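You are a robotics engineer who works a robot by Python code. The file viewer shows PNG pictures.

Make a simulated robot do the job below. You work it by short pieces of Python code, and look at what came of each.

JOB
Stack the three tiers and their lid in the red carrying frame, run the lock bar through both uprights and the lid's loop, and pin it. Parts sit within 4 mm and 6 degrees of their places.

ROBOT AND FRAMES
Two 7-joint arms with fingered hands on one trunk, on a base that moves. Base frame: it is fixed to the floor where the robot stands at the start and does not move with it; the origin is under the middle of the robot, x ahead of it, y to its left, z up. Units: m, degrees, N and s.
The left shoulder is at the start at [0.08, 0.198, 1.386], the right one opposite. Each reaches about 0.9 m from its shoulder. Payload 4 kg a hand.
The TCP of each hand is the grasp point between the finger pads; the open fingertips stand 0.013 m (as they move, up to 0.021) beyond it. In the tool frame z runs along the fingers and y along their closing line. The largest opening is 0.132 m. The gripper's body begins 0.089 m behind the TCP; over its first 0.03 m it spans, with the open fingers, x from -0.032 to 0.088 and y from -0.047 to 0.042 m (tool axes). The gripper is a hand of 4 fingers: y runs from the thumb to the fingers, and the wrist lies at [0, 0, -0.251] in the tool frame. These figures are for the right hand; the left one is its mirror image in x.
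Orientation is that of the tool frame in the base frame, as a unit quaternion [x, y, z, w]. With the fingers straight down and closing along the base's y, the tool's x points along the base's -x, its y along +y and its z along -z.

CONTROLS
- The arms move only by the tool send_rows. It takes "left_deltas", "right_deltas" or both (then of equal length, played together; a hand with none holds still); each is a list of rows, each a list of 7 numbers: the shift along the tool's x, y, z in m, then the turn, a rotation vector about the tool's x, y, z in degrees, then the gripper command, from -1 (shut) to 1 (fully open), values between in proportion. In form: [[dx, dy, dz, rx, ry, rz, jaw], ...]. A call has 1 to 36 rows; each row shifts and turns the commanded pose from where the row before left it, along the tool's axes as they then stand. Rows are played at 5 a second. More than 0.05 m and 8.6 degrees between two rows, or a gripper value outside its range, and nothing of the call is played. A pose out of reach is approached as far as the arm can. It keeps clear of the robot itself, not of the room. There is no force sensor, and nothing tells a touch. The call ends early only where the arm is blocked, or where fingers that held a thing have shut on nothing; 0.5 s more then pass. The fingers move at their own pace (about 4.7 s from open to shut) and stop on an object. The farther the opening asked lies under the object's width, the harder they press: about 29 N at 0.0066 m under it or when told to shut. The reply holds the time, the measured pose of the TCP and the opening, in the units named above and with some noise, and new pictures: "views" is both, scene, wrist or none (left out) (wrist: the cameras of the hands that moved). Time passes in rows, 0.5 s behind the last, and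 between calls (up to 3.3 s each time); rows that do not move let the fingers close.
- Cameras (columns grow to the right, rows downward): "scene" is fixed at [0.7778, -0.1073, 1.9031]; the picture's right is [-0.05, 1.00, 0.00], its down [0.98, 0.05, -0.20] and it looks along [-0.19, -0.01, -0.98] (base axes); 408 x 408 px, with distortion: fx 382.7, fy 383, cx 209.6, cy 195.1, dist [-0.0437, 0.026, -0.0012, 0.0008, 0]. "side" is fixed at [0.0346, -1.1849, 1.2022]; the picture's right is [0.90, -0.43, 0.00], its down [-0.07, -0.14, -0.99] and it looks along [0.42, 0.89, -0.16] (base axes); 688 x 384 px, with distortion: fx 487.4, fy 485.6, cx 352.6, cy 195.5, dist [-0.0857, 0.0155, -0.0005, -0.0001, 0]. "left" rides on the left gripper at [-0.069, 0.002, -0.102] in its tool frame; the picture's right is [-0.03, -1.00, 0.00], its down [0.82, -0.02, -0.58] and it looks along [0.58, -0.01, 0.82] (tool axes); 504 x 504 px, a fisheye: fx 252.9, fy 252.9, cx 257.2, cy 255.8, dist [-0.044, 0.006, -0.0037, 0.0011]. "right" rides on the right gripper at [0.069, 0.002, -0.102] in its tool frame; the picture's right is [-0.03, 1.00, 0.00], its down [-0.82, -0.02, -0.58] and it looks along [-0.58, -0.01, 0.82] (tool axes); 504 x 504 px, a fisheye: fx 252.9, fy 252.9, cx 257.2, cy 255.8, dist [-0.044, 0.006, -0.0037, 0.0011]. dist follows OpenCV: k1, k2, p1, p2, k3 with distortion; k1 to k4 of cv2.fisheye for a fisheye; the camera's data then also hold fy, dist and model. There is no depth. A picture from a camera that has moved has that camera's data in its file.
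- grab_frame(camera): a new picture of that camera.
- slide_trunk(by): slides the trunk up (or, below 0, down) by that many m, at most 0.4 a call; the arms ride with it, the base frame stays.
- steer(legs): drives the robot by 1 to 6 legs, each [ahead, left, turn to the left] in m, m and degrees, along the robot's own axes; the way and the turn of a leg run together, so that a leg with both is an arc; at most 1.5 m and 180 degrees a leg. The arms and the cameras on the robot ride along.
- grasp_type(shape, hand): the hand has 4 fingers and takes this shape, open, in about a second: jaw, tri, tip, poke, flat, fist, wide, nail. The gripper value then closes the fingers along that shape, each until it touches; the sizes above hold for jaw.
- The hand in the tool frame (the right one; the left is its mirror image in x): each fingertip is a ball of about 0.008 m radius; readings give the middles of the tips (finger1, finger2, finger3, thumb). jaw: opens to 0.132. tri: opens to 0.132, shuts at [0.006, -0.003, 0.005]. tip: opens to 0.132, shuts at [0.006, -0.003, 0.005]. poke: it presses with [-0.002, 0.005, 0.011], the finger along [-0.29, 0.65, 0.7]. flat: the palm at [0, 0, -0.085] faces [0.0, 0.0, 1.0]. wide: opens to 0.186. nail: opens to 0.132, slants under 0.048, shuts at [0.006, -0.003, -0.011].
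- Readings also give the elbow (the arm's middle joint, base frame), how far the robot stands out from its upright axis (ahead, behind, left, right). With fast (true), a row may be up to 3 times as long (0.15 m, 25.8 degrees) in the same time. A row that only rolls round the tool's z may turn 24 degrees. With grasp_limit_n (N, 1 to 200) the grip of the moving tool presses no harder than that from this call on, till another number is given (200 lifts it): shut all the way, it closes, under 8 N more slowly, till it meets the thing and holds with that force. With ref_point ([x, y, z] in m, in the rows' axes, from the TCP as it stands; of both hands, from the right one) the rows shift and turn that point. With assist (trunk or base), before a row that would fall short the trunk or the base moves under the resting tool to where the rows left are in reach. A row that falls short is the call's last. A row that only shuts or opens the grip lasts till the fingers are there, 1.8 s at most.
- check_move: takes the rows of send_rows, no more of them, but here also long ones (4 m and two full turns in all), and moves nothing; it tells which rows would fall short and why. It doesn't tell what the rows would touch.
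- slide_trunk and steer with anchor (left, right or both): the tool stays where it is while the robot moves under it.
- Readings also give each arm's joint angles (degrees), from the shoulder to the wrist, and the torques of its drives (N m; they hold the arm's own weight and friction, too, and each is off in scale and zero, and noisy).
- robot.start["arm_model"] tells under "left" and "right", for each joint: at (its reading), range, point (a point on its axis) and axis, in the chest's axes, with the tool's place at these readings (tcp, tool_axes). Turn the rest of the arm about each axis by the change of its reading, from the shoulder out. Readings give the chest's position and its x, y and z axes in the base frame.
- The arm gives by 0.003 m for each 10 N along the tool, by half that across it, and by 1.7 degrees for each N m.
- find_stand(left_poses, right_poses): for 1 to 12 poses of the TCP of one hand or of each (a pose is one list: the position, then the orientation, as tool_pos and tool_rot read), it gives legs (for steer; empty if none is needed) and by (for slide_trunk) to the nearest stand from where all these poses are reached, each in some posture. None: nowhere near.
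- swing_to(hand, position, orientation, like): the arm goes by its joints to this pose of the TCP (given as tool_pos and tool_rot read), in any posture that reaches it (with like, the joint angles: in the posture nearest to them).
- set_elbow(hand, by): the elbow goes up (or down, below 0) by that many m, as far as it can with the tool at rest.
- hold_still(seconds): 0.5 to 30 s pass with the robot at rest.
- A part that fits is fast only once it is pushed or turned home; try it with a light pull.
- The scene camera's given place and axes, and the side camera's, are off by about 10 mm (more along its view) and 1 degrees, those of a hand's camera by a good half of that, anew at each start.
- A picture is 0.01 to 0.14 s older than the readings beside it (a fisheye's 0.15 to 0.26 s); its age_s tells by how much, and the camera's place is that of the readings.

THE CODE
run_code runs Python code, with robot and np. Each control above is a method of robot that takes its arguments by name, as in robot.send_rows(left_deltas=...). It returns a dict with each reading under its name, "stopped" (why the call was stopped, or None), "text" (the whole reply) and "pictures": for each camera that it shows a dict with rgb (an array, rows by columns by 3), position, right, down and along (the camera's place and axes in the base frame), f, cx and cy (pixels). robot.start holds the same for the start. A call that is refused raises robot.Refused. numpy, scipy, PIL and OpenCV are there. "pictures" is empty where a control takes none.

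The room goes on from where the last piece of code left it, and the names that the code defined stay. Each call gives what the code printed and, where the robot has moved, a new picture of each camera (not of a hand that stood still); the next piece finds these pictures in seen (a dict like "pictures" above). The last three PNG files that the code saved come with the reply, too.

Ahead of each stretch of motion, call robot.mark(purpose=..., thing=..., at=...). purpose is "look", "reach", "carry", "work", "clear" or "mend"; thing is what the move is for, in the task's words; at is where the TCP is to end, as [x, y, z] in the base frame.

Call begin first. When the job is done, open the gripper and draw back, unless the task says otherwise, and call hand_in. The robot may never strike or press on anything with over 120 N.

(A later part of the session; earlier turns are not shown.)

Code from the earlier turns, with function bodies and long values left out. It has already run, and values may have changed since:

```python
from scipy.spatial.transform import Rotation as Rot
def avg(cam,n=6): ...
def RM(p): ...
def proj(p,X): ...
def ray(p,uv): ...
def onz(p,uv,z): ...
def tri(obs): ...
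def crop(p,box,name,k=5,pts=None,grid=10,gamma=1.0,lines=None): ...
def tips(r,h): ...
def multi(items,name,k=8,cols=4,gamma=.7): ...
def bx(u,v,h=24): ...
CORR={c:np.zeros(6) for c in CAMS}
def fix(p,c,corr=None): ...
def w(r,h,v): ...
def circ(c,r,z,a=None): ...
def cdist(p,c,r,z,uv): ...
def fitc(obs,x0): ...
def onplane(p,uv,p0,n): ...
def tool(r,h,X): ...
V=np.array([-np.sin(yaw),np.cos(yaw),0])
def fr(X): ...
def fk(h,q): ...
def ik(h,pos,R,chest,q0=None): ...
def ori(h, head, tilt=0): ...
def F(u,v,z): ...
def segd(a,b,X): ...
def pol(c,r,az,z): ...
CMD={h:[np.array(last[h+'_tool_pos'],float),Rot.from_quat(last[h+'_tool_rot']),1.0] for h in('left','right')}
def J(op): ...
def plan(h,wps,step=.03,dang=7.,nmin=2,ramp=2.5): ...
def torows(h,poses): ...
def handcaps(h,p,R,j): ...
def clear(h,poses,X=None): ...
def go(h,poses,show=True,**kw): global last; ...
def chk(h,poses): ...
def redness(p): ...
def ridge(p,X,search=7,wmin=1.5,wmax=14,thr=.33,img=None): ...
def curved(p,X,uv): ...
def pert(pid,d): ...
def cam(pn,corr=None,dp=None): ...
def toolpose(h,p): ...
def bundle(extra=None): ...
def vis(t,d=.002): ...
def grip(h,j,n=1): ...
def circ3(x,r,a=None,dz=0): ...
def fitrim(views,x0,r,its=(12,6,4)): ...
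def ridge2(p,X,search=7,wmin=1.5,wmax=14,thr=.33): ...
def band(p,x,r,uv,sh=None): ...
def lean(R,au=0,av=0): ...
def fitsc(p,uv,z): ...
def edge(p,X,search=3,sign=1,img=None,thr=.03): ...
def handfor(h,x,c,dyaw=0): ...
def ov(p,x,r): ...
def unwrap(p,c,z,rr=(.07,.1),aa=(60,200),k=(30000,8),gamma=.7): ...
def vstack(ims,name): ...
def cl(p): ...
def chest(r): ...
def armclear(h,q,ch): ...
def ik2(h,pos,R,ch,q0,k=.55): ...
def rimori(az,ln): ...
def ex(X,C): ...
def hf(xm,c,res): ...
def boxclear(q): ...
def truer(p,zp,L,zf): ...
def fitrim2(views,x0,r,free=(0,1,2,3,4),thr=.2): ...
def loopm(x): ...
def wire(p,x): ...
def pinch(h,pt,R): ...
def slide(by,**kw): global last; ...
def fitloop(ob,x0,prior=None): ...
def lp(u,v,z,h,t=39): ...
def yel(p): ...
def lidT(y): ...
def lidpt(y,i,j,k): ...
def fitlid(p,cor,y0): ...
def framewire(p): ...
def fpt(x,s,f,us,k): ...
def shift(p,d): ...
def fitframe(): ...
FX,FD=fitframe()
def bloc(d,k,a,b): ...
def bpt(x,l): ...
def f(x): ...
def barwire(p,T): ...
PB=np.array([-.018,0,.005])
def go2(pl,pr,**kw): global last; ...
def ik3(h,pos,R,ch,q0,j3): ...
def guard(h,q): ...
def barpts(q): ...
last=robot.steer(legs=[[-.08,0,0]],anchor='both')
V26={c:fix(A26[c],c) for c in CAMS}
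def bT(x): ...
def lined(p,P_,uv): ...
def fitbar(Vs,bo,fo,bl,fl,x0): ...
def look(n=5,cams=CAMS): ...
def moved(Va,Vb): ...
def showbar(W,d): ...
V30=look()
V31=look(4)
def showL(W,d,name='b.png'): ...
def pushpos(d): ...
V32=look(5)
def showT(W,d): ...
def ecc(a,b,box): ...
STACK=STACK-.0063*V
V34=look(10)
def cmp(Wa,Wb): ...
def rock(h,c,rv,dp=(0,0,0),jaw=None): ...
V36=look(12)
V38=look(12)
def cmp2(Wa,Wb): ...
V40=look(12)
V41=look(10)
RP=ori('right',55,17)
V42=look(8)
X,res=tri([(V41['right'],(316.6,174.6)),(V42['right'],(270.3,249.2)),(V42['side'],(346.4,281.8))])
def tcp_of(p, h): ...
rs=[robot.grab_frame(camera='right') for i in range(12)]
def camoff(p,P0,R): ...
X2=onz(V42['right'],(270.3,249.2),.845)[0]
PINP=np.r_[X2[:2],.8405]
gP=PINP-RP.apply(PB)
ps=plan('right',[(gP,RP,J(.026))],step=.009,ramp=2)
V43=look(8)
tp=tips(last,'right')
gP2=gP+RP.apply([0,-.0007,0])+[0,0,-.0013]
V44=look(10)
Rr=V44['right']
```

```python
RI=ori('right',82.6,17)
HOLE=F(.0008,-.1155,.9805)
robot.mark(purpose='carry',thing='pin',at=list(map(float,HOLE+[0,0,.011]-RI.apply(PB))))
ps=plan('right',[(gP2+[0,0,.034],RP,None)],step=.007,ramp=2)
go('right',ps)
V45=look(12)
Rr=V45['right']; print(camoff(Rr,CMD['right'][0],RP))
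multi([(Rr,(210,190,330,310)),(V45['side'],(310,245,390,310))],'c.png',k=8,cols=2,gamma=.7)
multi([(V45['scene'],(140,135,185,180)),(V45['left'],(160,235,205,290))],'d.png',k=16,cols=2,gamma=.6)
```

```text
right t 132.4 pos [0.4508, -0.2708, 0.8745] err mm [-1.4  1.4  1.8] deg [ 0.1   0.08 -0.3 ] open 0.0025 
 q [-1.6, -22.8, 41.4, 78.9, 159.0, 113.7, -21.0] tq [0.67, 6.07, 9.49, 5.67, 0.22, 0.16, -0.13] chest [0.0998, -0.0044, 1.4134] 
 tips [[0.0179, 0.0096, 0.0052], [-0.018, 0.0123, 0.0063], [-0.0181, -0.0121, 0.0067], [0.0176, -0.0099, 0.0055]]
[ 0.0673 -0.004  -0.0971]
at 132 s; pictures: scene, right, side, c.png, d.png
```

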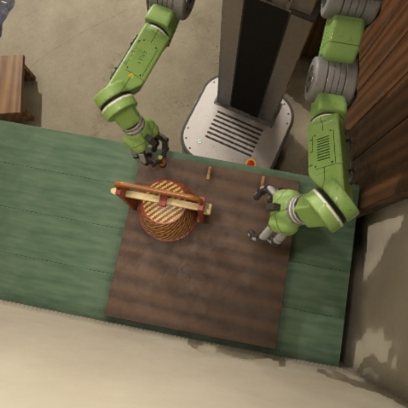

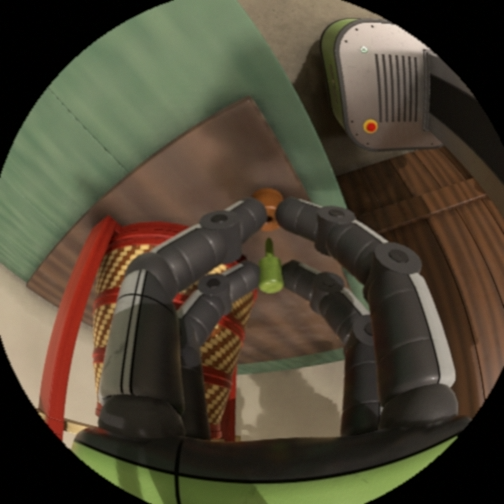

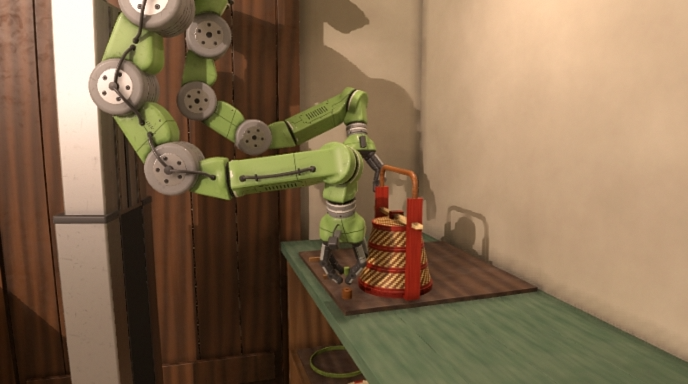

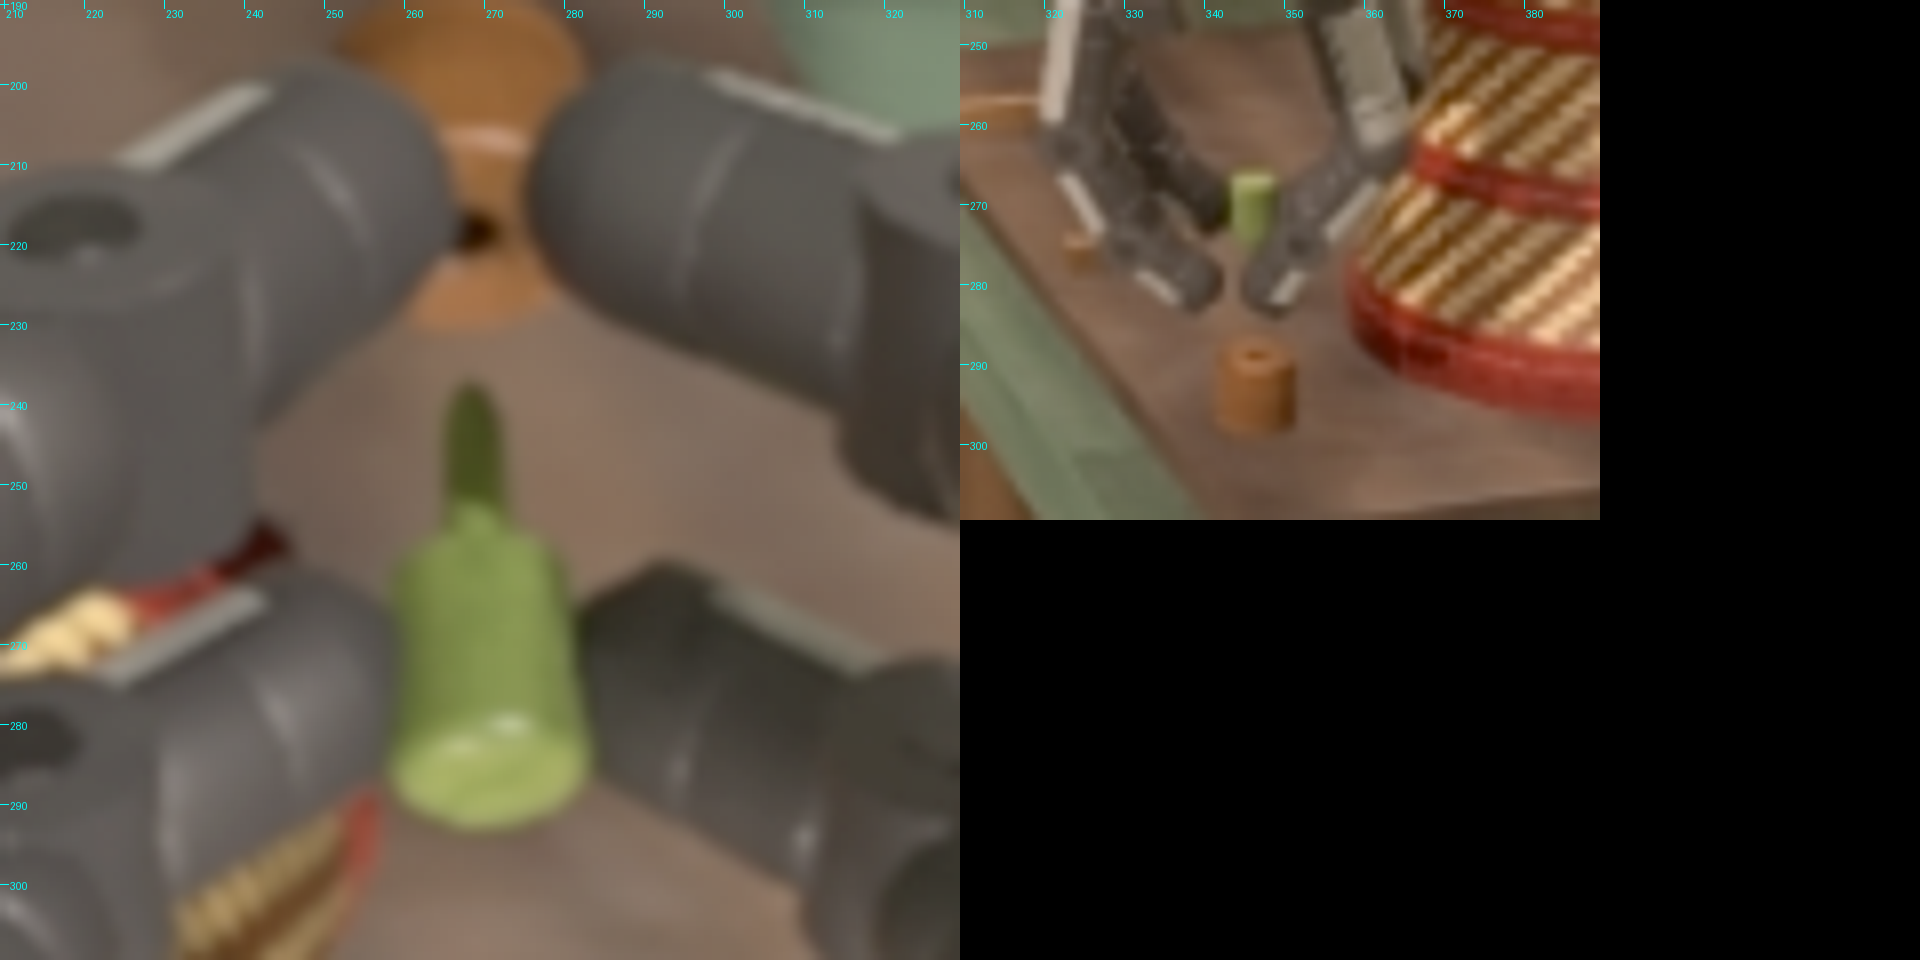

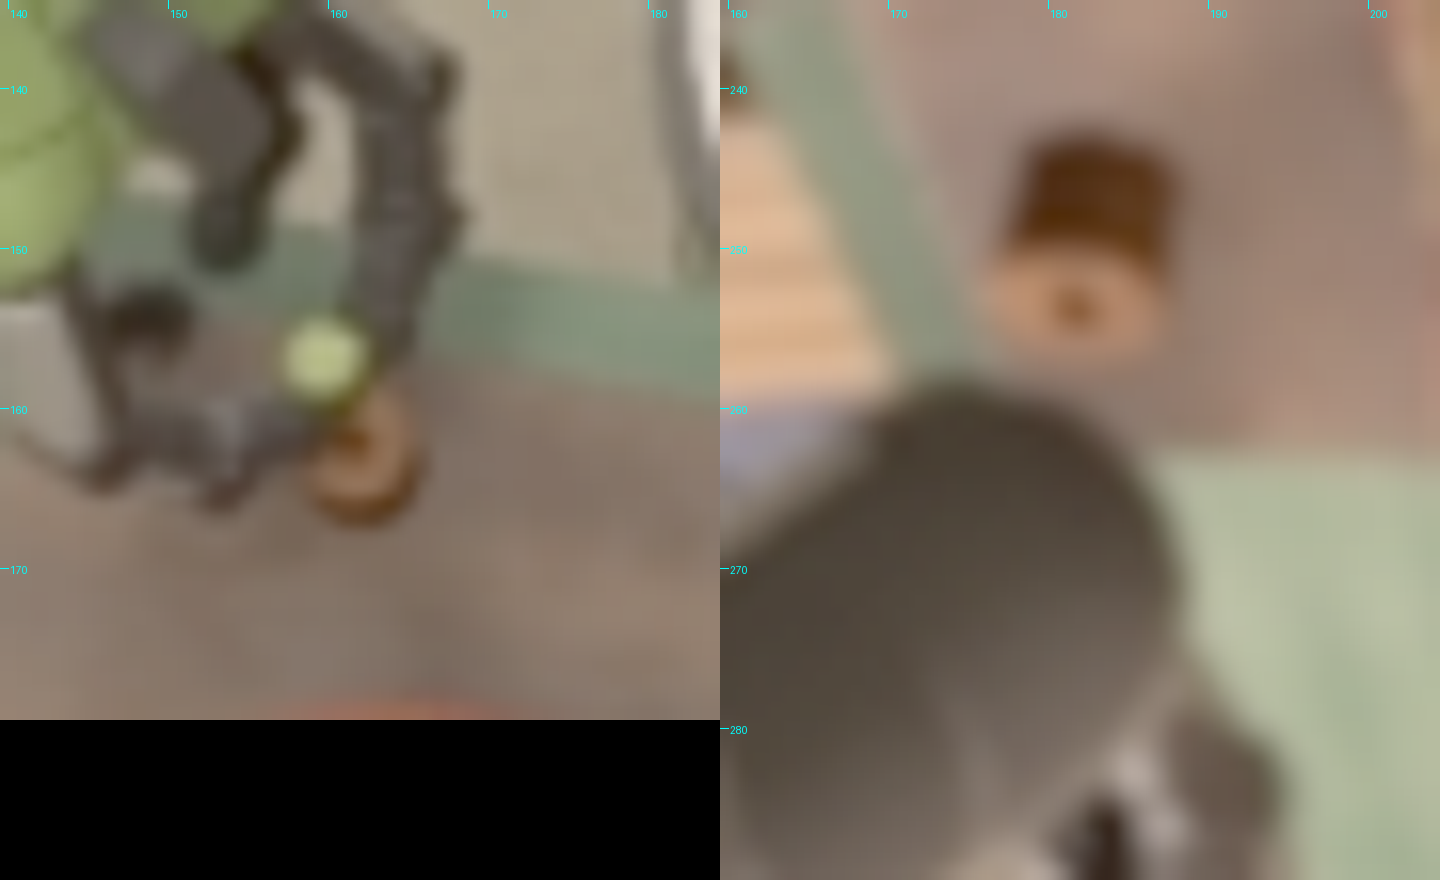

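```python
WW=[V26,V30,V31,V32,V34,V36,V38,V40,V41,V42,V43,V44,V45]
Mt=Rot.from_matrix([RP.inv().as_matrix()@RM(W['right']).T for W in WW]); print(np.degrees((Mt*Mt.mean().inv()).as_rotvec()).round(2)); Mt=Mt.mean()
CO=np.array([.069,.002,-.102])+Mt.apply(CORR['right'][:3]); print(CO)
def camat(p,pos,R):
    q=dict(p); q['position']=pos+R.apply(CO); q['right'],q['down'],q['along']=(R*Mt).as_matrix().T; return q
c45=camat(V45['right'],gP2+[0,0,.034],RP); c44=camat(V44['right'],gP2,RP); c43=camat(V43['right'],gP,RP)
c42=camat(V42['right'],np.array([.4635,-.2567,.839+.025])-RP.apply(PB),RP); c41=camat(V41['right'],np.array([0.4807,-0.3156,0.9675]),RP)
X,res=tri([(c41,(316.6,174.6)),(c42,(270.3,249.2)),(c43,(269,283.2))]); print('top',X,res)
hd=np.array([np.cos(np.radians(55)),np.sin(np.radians(55)),0])
for nm,c,px in [('top44',c44,(270.3,287.3)),('top45',c45,(270.8,286)),('tip45',c45,(268.3,238)),('hole',c45,(268.2,218.5)),('shaft',c45,(268.9,252))]:
    print(nm,onplane(c,px,X,hd)-X)
print('shaft dia',np.linalg.norm(onplane(c45,(264.9,250),X,hd)-onplane(c45,(272.7,250),X,hd)),'head dia',np.linalg.norm(onplane(c45,(258.3,285),X,hd)-onplane(c45,(283.2,285),X,hd)))
multi([(V44['right'],(250,230,295,300)),(V45['right'],(250,230,295,300))],'c.png',k=14,cols=2,gamma=.8)
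```

```text
[[ 0.04  0.01  0.03]
 [ 0.04 -0.01  0.03]
 [ 0.05  0.01  0.03]
 [ 0.04  0.    0.03]
 [-0.04 -0.03  0.  ]
 [-0.04 -0.03  0.  ]
 [-0.04 -0.03  0.  ]
 [-0.02  0.02 -0.08]
 [-0.03  0.01 -0.07]
 [ 0.09  0.04 -0.02]
 [-0.06  0.05  0.03]
 [-0.01 -0.04  0.04]
 [-0.01  0.   -0.03]]
[ 0.0696 -0.0046 -0.097 ]
top [ 0.4626 -0.2578  0.8448] [array([-0. ,  0.2]), array([-0.3, -1. ]), array([0.3, 0.8])]
top44 [[ 0.0002 -0.0001  0.0007]]
top45 [[-0.      0.      0.0339]]
tip45 [[ 0.0003 -0.0002  0.001 ]]
hole [[-0.      0.     -0.0156]]
shaft [[ 0.0003 -0.0002  0.0116]]
shaft dia 0.004454997761907247 head dia 0.012912771276280172
at 132 s; pictures: c.png
```

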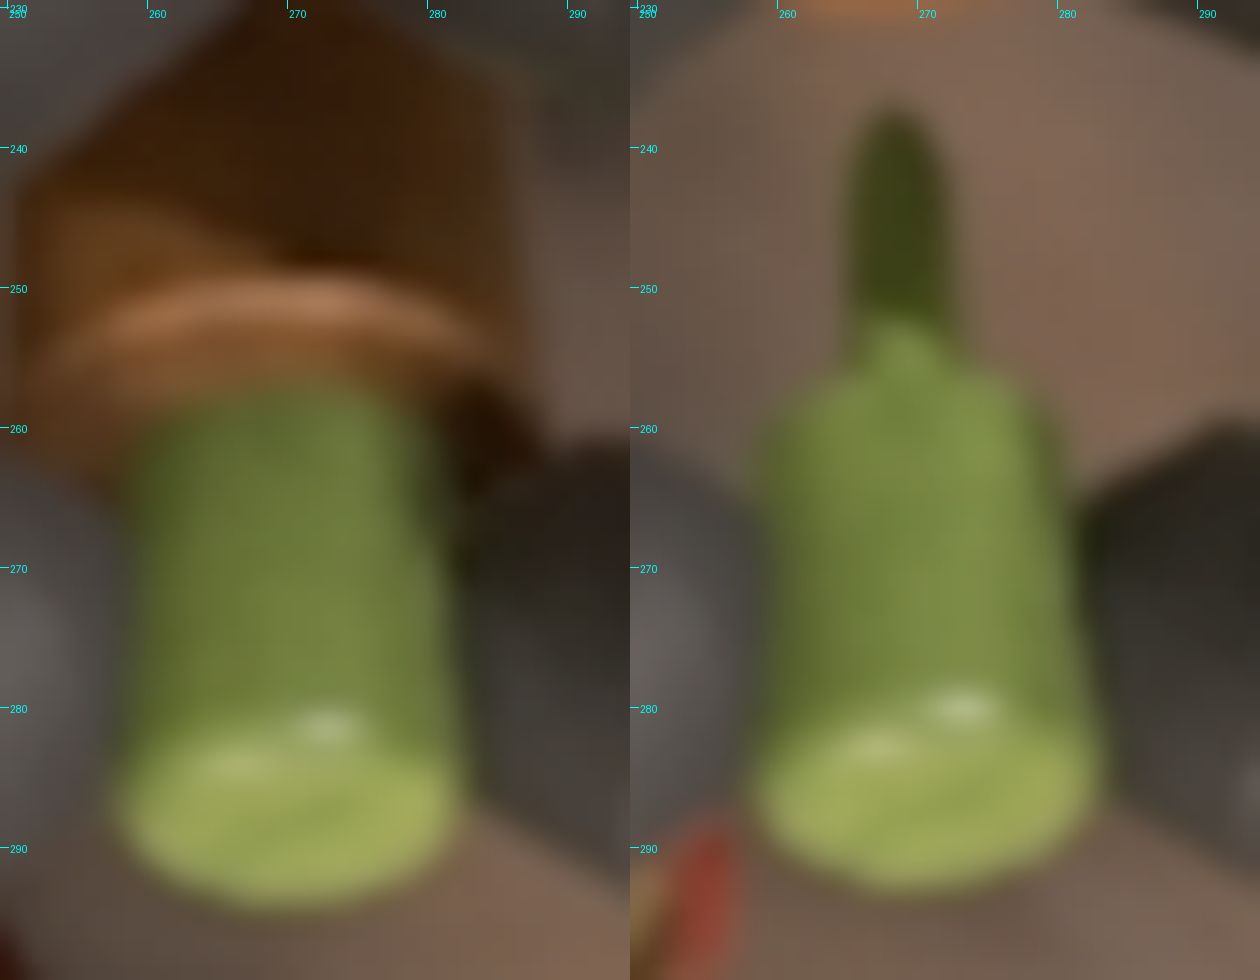

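```python
PT=RP.inv().apply(X+[.0003,-.0002,.001]-(gP2+[0,0,.034])); PTOP=RP.inv().apply(X+[0,0,.0339]-(gP2+[0,0,.034])); print(PT,PTOP)
def tipat(P,R): return P-R.apply(PT)
RW=ori('right',78,17)
w1=(tipat(F(-.10,-.115,.935),ori('right',65,17)),ori('right',65,17),None)
w2=(tipat(F(-.022,-.166,.986),RW),RW,None)
w3=(tipat(HOLE+[0,0,.008]-.003*V,RI),RI,None)
for w_ in (w2,w3): print(proj(camat(Rr,w_[0],w_[1]),[HOLE]))
ps=plan('right',[w1,w2],step=.028)
print(clear('right',ps).round(3),clear('right',ps,STACK).round(3))
BARP=np.array([F(u,v,z) for u in(-.008,0,.009) for v in np.linspace(-.103,-.133,7) for z in(.973,.981)])
print(clear('right',ps,BARP).round(3))
ps2=plan('right',[w1,w2,w3,(tipat(HOLE-[0,0,.017],RI),RI,None)],step=.028)
print(clear('right',ps2).round(3),clear('right',ps2,BARP).round(3)); chk('right',ps2)
```

```text
[-0.0091 -0.0006  0.0309] [-0.0188 -0.0002 -0.0006]
[[242.717  277.7078]]
[[267.8785 231.5916]]
[0.085 0.08  0.073 0.065 0.058 0.053 0.047 0.043 0.047 0.051] [0.054 0.062 0.067 0.073 0.081 0.086 0.092 0.1   0.107 0.111]
[0.094 0.09  0.082 0.072 0.064 0.056 0.043 0.032 0.031 0.034]
[0.085 0.08  0.073 0.065 0.058 0.053 0.05  0.048 0.051 0.034 0.01  0.002 0.002] [ 0.094  0.09   0.082  0.072  0.064  0.056  0.045  0.036  0.035  0.025  0.022  0.008 -0.002]
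13 every row is in reach
right fingertips at the last pose, as now bent (base frame): [[0.574, -0.372, 0.981], [0.575, -0.337, 0.991], [0.599, -0.34, 0.991], [0.593, -0.374, 0.98]]
at 132 s; pictures: scene, side
```

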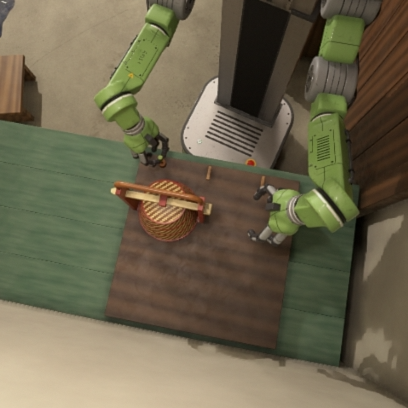

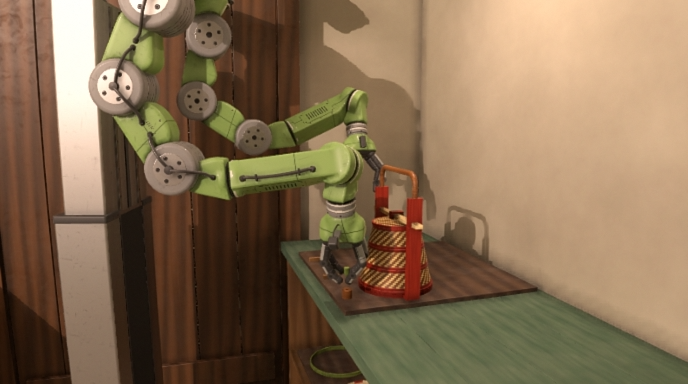

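```python
RW=ori('right',71,17); R1=ori('right',62,17)
w1=(tipat(F(-.09,-.122,.912),R1),R1,None)
w2=(tipat(F(-.028,-.16,.966),RW),RW,None)
print(proj(camat(Rr,w2[0],w2[1]),[HOLE]))
ps=plan('right',[w1,w2],step=.026)
c1,c2,c3=clear('right',ps).min(),clear('right',ps,STACK).min(),clear('right',ps,BARP).min(); print(c1,c2,c3)
assert min(c1,c2,c3)>.012
go('right',ps)
V46=look(12); c46=camat(V46['right'],*CMD['right'][:2]); print(camoff(V46['right'],*CMD['right'][:2]))
pn=np.array([CMD['right'][0]+CMD['right'][1].apply(a) for a in(PT,PTOP)])
multi([(c46,(200,225,300,345),proj(c46,np.vstack([HOLE,pn]))),(V46['side'],(385,195,445,255),proj(V46['side'],np.vstack([HOLE,pn])))],'c.png',k=9,cols=2,gamma=.7)
```

```text
[[240.8449 298.9161]]
0.04246743031598132 0.052497532443460414 0.0210933970897325
right t 134.9 pos [0.5468, -0.3963, 0.9941] err mm [-0.1  0.1  1.2] deg [ 0.07 -0.03 -0.18] open 0.0022 
 q [8.6, 8.5, 49.1, 48.0, 144.7, 138.7, -59.2] tq [0.44, 12.92, 12.28, 5.91, 0.39, 0.16, -0.05] chest [0.1016, -0.0037, 1.4136] 
 tips [[0.0179, 0.0096, 0.0052], [-0.018, 0.0123, 0.0063], [-0.0183, -0.0107, 0.0062], [0.0176, -0.0099, 0.0055]]
[ 0.07   -0.0041 -0.0969]
at 135 s; pictures: scene, right, side, c.png
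```

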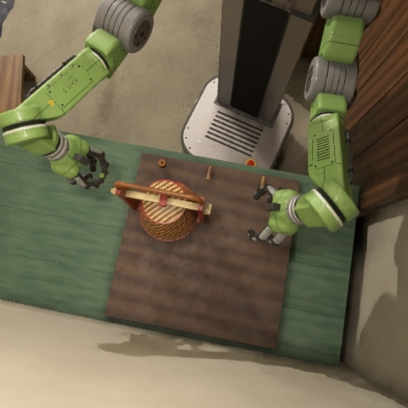

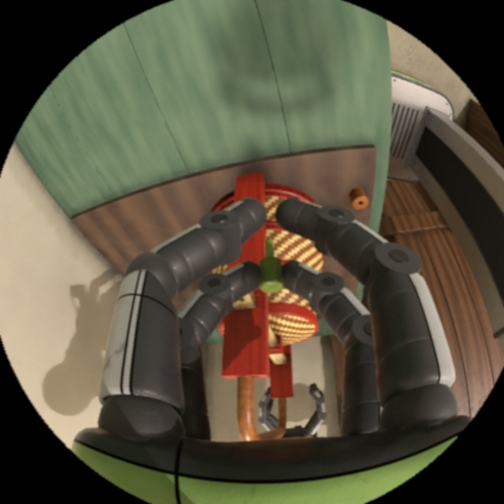

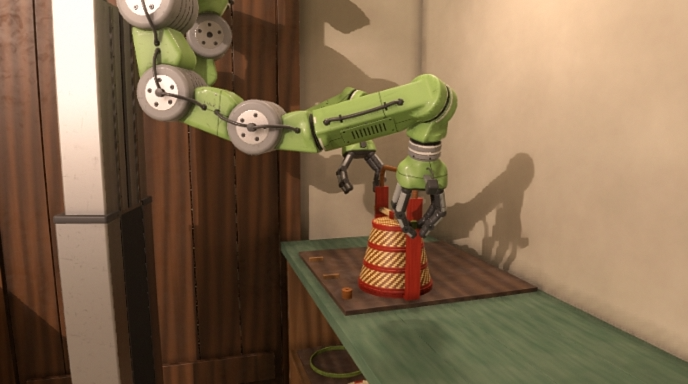

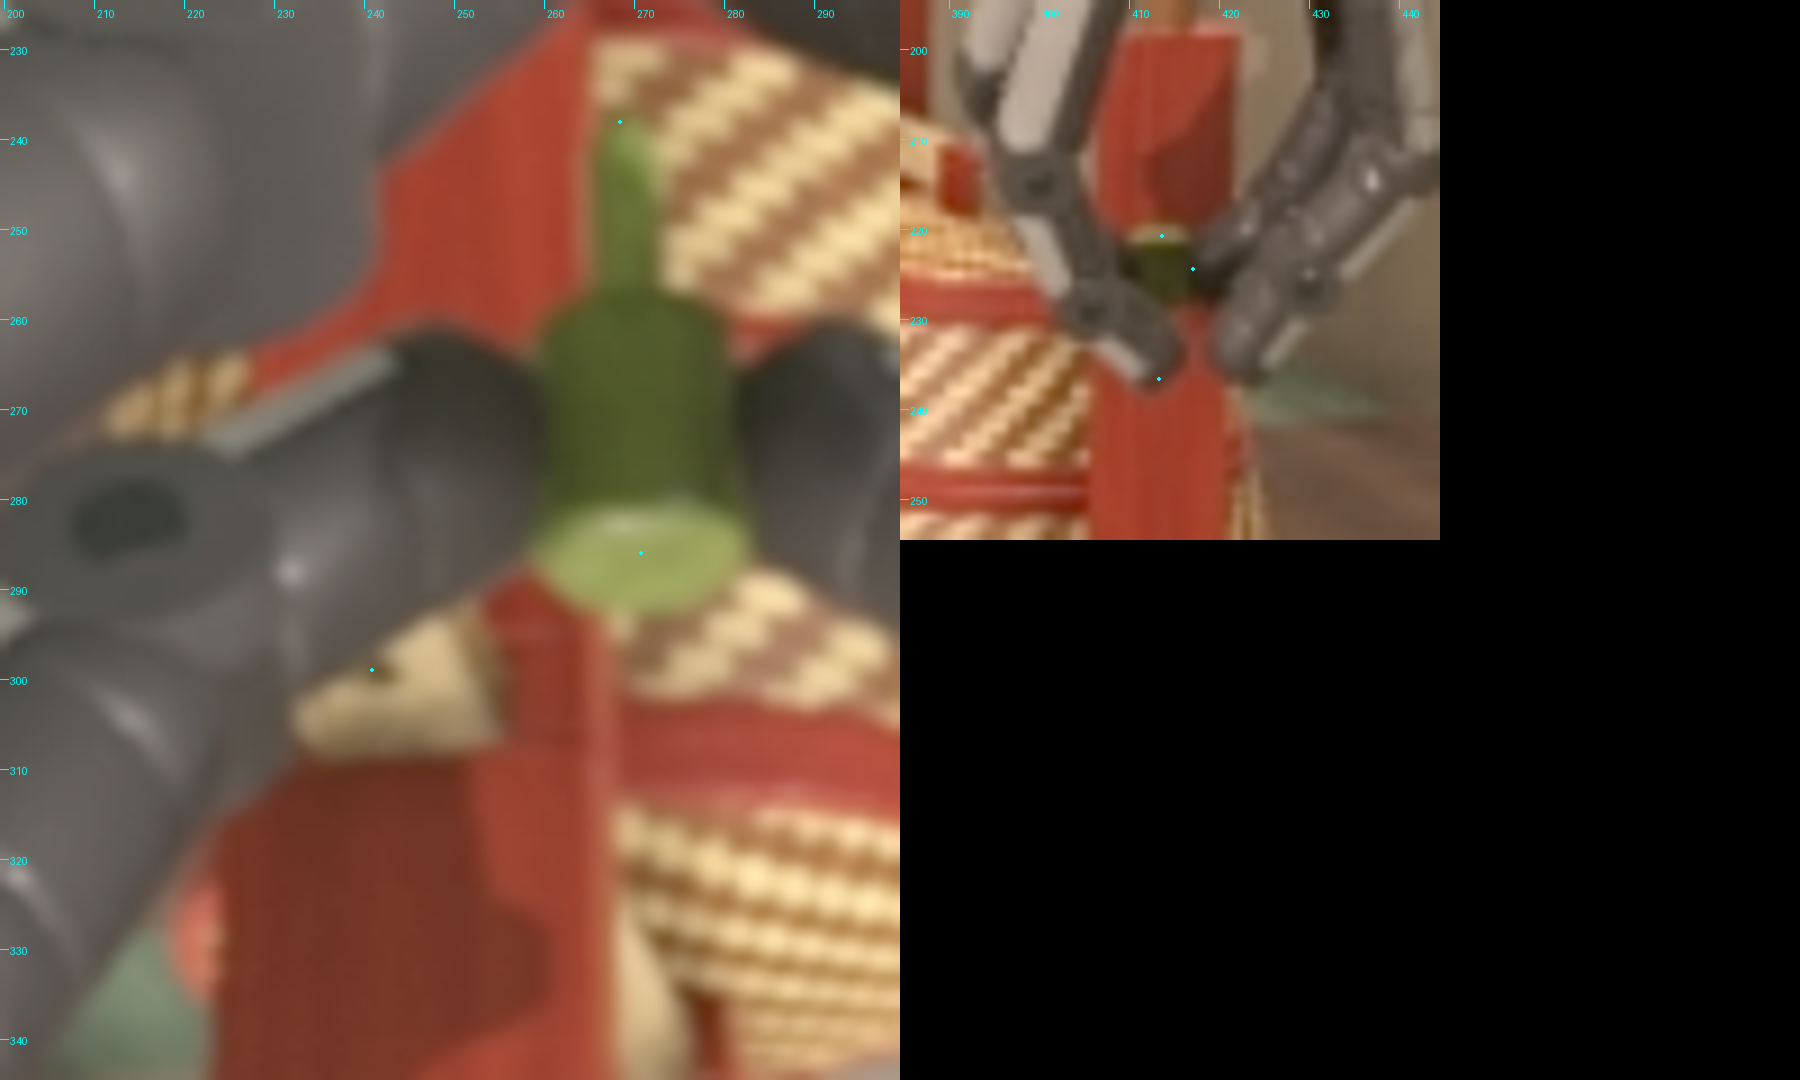

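```python
R2=ori('right',78,17)
wa=(tipat(F(-.011,-.139,.9885),R2),R2,None)
w3=(tipat(HOLE+[0,0,.008]-.002*V,RI),RI,None)
ps=plan('right',[wa,w3],step=.012)
print(np.array([fr(p+R.apply(PT))[0] for p,R,j in ps]).round(4))
print(clear('right',ps).round(3),clear('right',ps,BARP).round(3))
go('right',ps)
V47=look(14); c47=camat(V47['right'],*CMD['right'][:2]); print(camoff(V47['right'],*CMD['right'][:2]))
def showP(W):
    c=camat(W['right'],*CMD['right'][:2]); pn=np.array([CMD['right'][0]+CMD['right'][1].apply(a) for a in(PT,PTOP)])
    multi([(c,(235,205,305,300),proj(c,np.vstack([HOLE,pn]))),(W['side'],(385,185,445,245),proj(W['side'],np.vstack([HOLE,pn])))],'c.png',k=12,cols=2,gamma=.7)
    s=shift(W['scene'],FD['sc']); multi([(s,(85,165,135,210),proj(s,np.vstack([HOLE,pn])))],'d.png',k=16,cols=1,gamma=.7)
showP(V47)
```

```text
[[-0.0262 -0.1583  0.9698]
 [-0.0224 -0.1542  0.977 ]
 [-0.0172 -0.1478  0.9847]
 [-0.0112 -0.1393  0.9885]
 [-0.0054 -0.1296  0.9885]
 [-0.0012 -0.1216  0.9885]
 [ 0.0008 -0.1175  0.9885]]
[0.044 0.039 0.032 0.023 0.013 0.006 0.004] [0.02  0.02  0.022 0.023 0.023 0.021 0.018]
right t 136.8 pos [0.5831, -0.3602, 1.0156] err mm [-1.6 -1.1  0.2] deg [ 0.06  0.28 -0.51] open 0.0027 
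 q [2.6, 16.7, 48.0, 40.4, 142.8, 140.8, -66.0] tq [0.23, 15.27, 12.05, 5.87, 0.36, 0.15, -0.06] chest [0.1019, -0.0036, 1.4136] 
 tips [[0.0179, 0.0096, 0.0052], [-0.0177, 0.0105, 0.0054], [-0.0183, -0.0107, 0.0062], [0.0176, -0.0099, 0.0055]]
[ 0.0707 -0.0035 -0.0974]
at 137 s; pictures: scene, right, side, c.png, d.png
```

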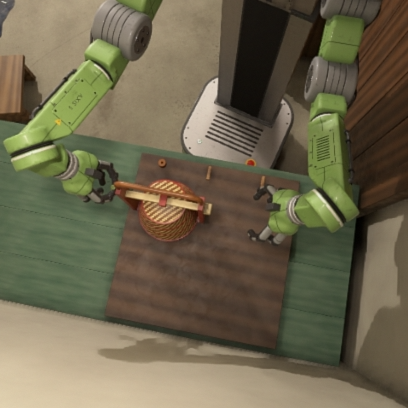

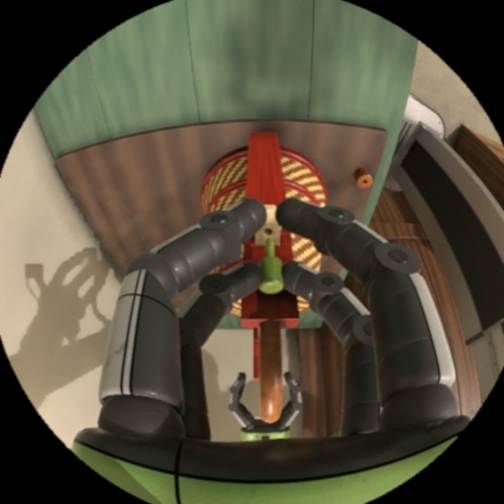

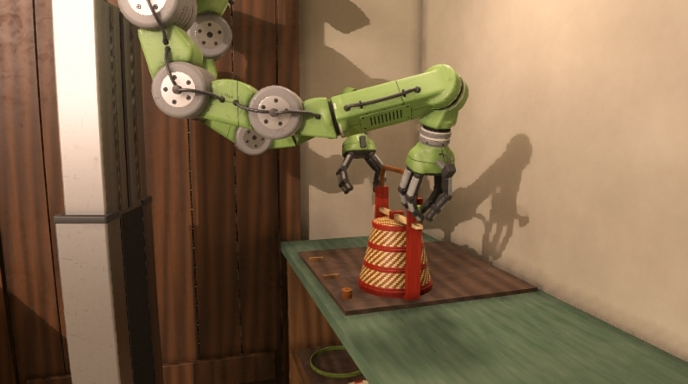

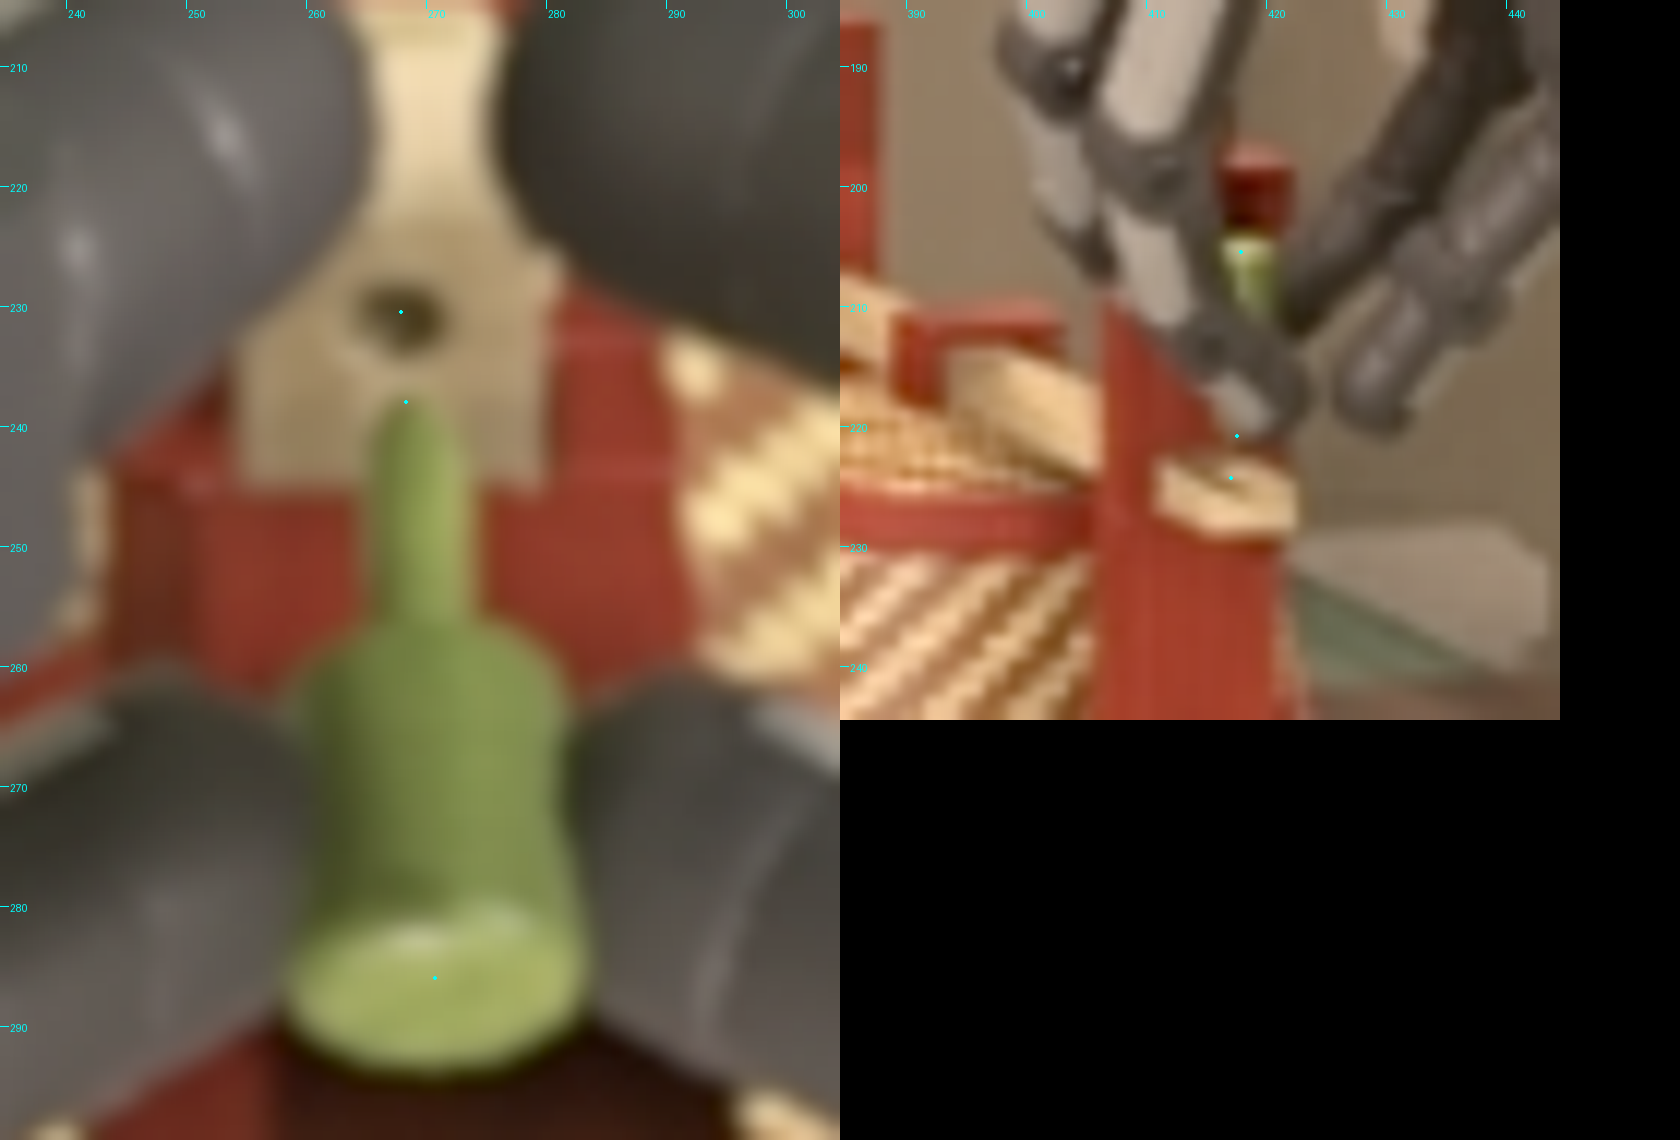

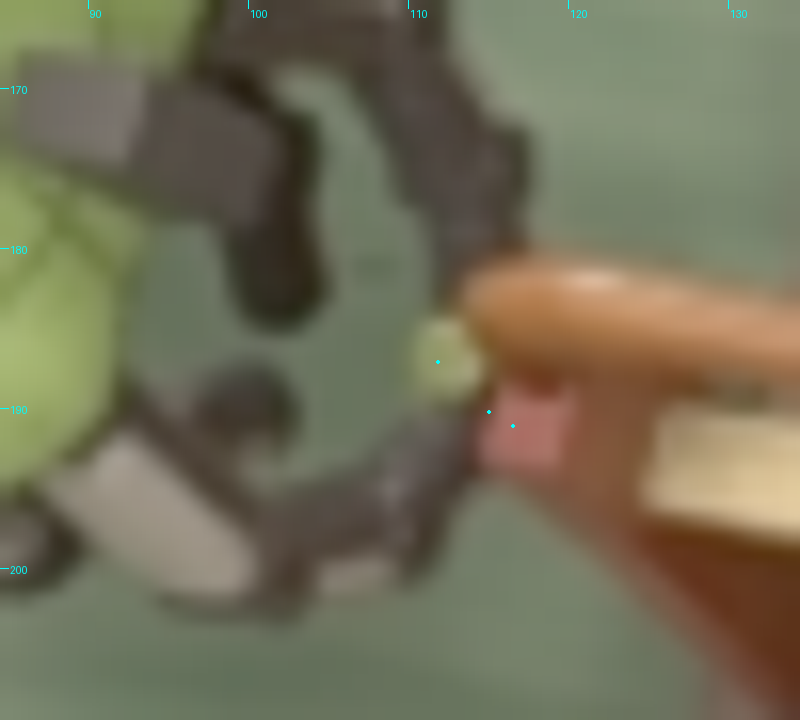

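```python
Xh,res=tri([(c46,(240.3,299.2)),(c47,(268.0,231.0))]); print(fr(Xh),res, fr(onz(c47,(268,231),.9805)))
robot.mark(purpose='carry',thing='pin',at=list(map(float,tipat(HOLE-[0,0,.017],RI))))
ps=plan('right',[(tipat(HOLE+[0,0,.0008],RI),RI,None)],step=.003,ramp=1.5)
go('right',ps)
V48=look(14); showP(V48)
multi([(V47['right'],(250,220,290,260)),(V48['right'],(250,220,290,260))],'e.png',k=18,cols=2,gamma=.8)
```

```text
[[ 0.0009 -0.1159  0.9811]] [array([0.2, 0.2]), array([-0.2, -0.3])] [[ 0.0007 -0.115   0.9805]]
right t 138.1 pos [0.5837, -0.358, 1.0082] err mm [-1.3 -0.9  0. ] deg [ 0.05  0.12 -0.54] open 0.0027 
 q [2.3, 16.8, 46.6, 41.0, 143.9, 139.2, -64.8] tq [0.31, 14.29, 12.36, 5.8, 0.3, 0.21, -0.1] chest [0.1019, -0.0036, 1.4136] 
 tips [[0.0179, 0.0096, 0.0052], [-0.0177, 0.0105, 0.0054], [-0.0183, -0.0107, 0.0062], [0.0176, -0.0099, 0.0055]]
at 138 s; pictures: scene, right, side, c.png, d.png, e.png
```

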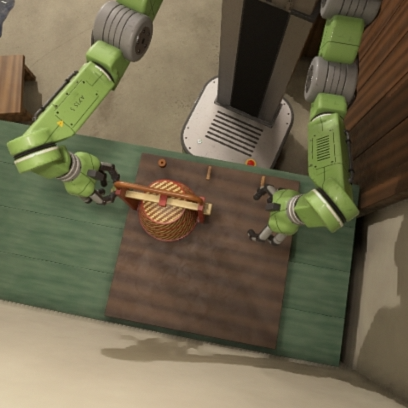

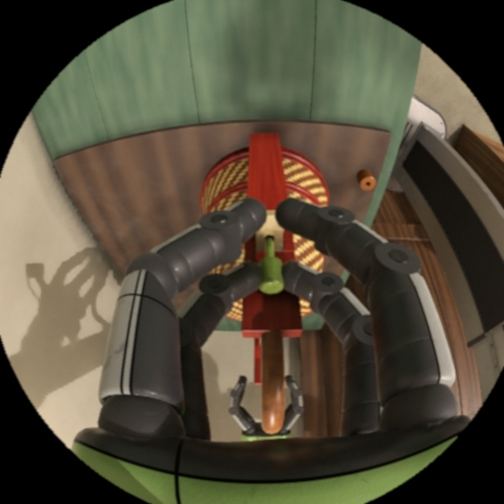

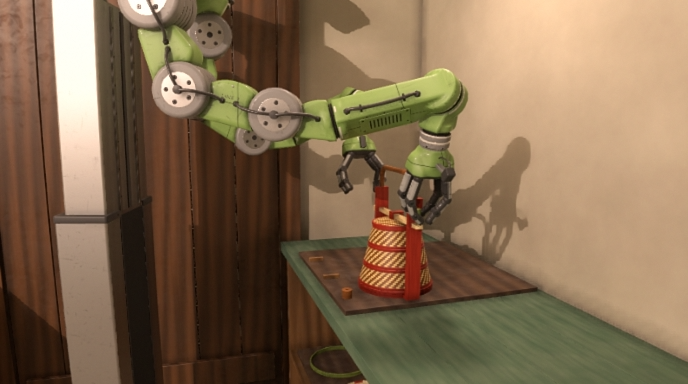

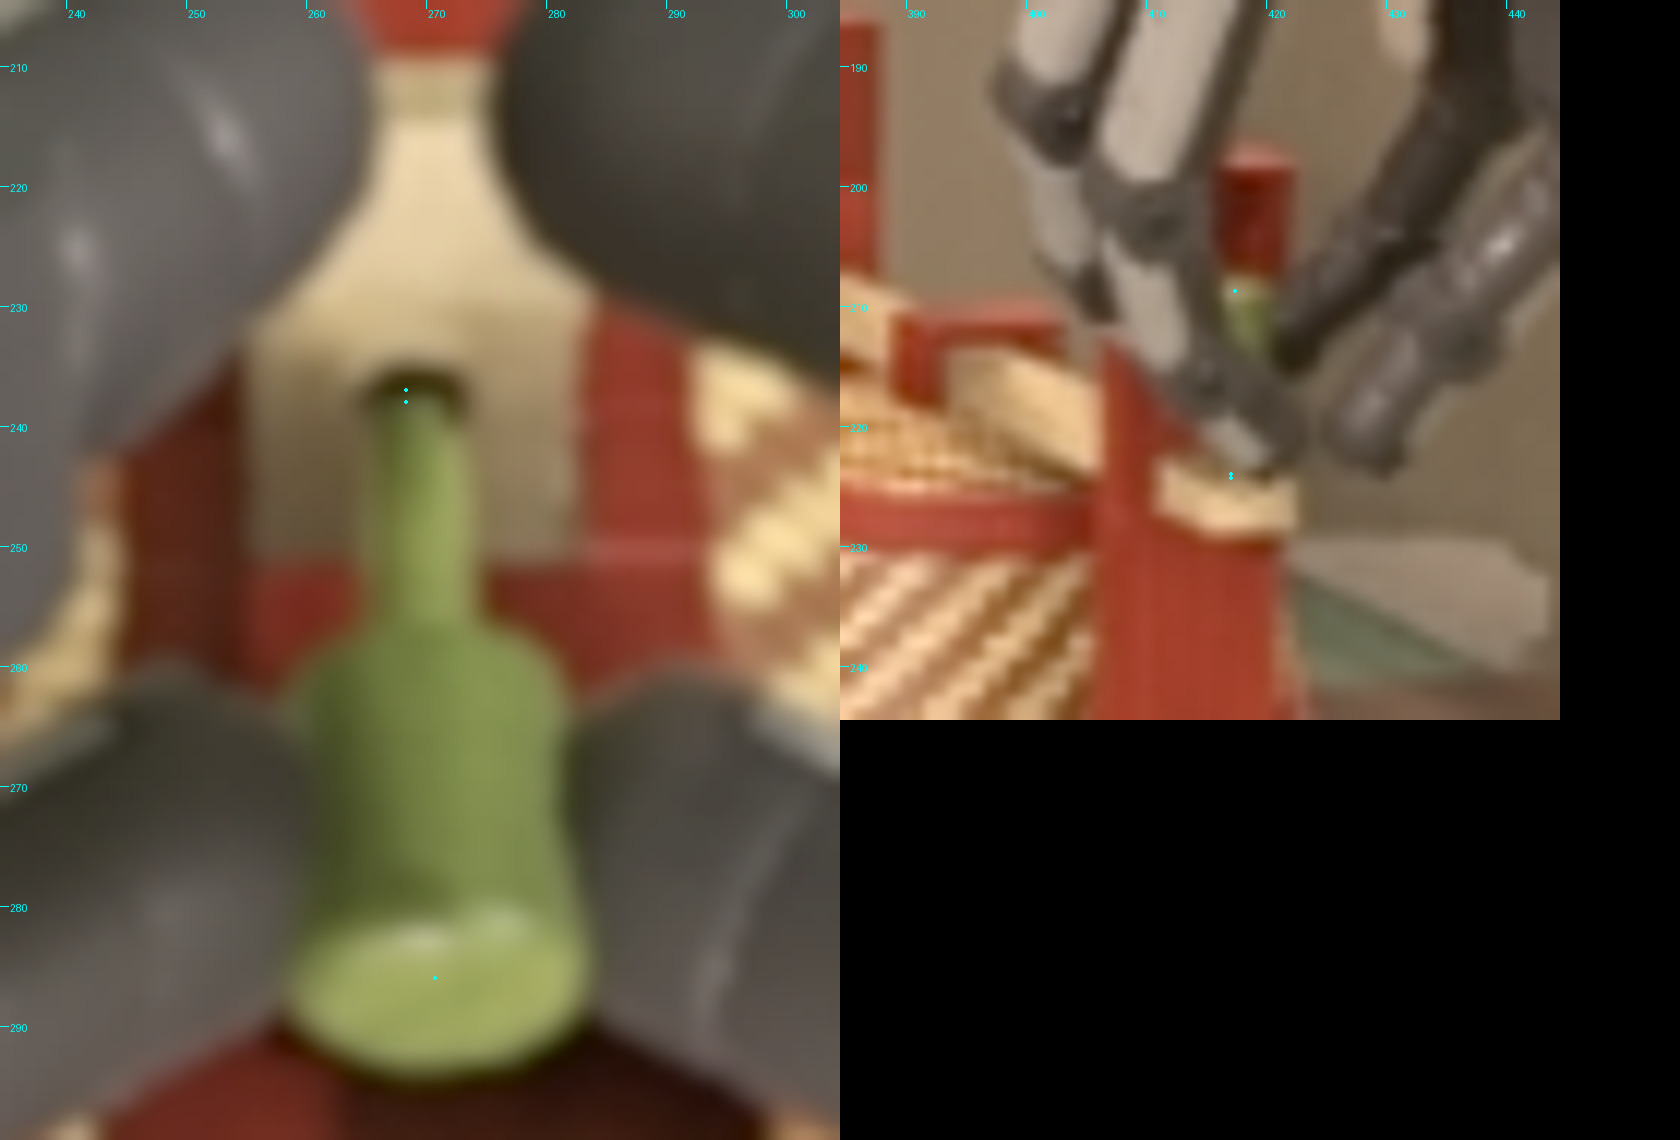

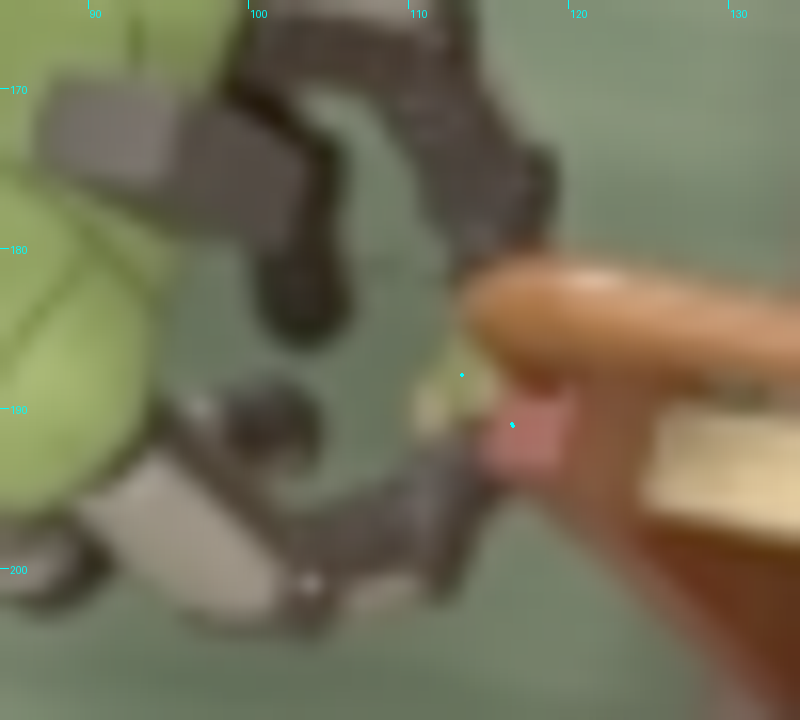

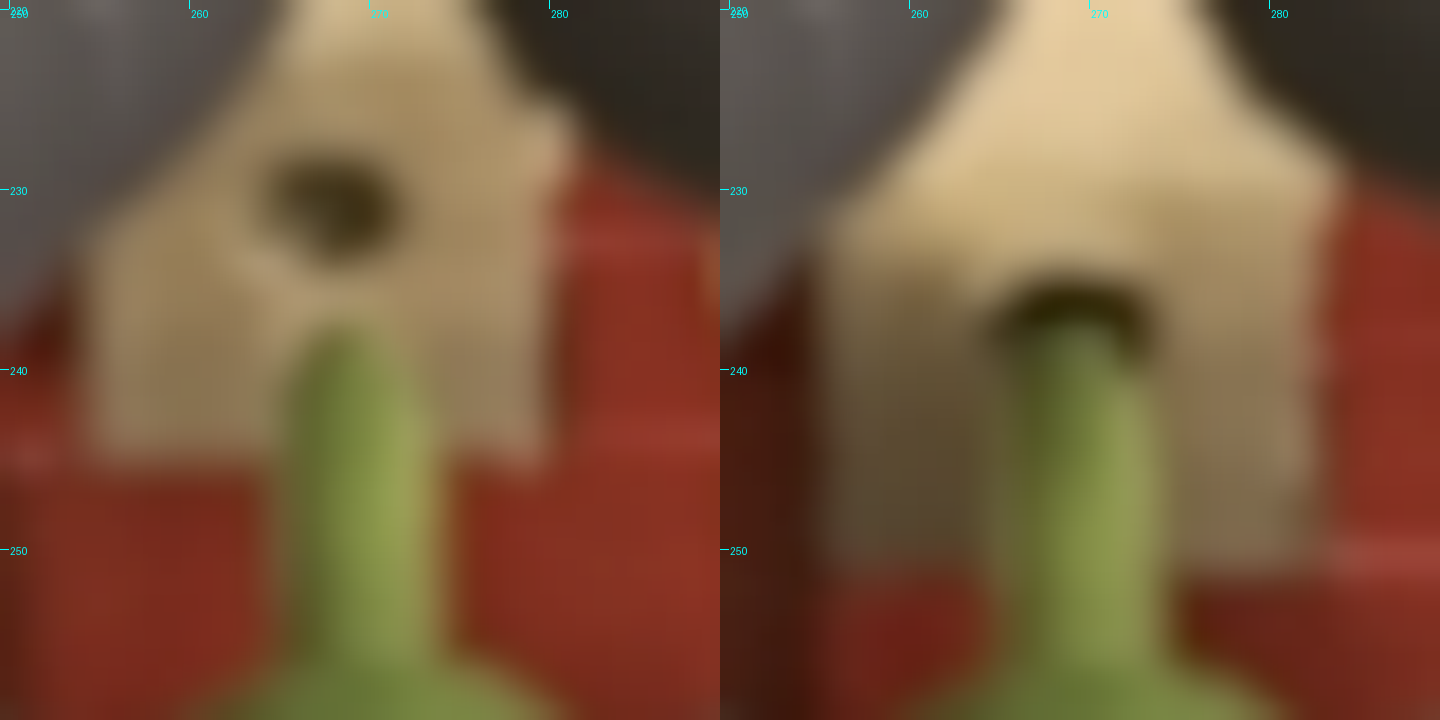

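```python
ps=plan('right',[(tipat(HOLE+[0,0,-.0062]-.0003*V,RI),RI,None)],step=.002,ramp=1.5)
go('right',ps)
V49=look(14); showP(V49)
multi([(V48['right'],(250,225,290,300)),(V49['right'],(250,225,290,300))],'d.png',k=14,cols=2,gamma=.8)
```

```text
right t 139.5 pos [0.5834, -0.3566, 1.003] err mm [-1.5  0.8  1.8] deg [ 0.05  0.12 -0.54] open 0.0027 
 q [2.4, 16.8, 45.7, 41.4, 144.6, 138.1, -64.3] tq [0.28, 14.61, 12.27, 5.86, 0.28, 0.28, -0.12] chest [0.1018, -0.0036, 1.4136] 
 tips [[0.0179, 0.0096, 0.0052], [-0.0177, 0.0105, 0.0054], [-0.0183, -0.0107, 0.0062], [0.0176, -0.0099, 0.0055]]
at 140 s; pictures: scene, right, side, c.png, d.png
```

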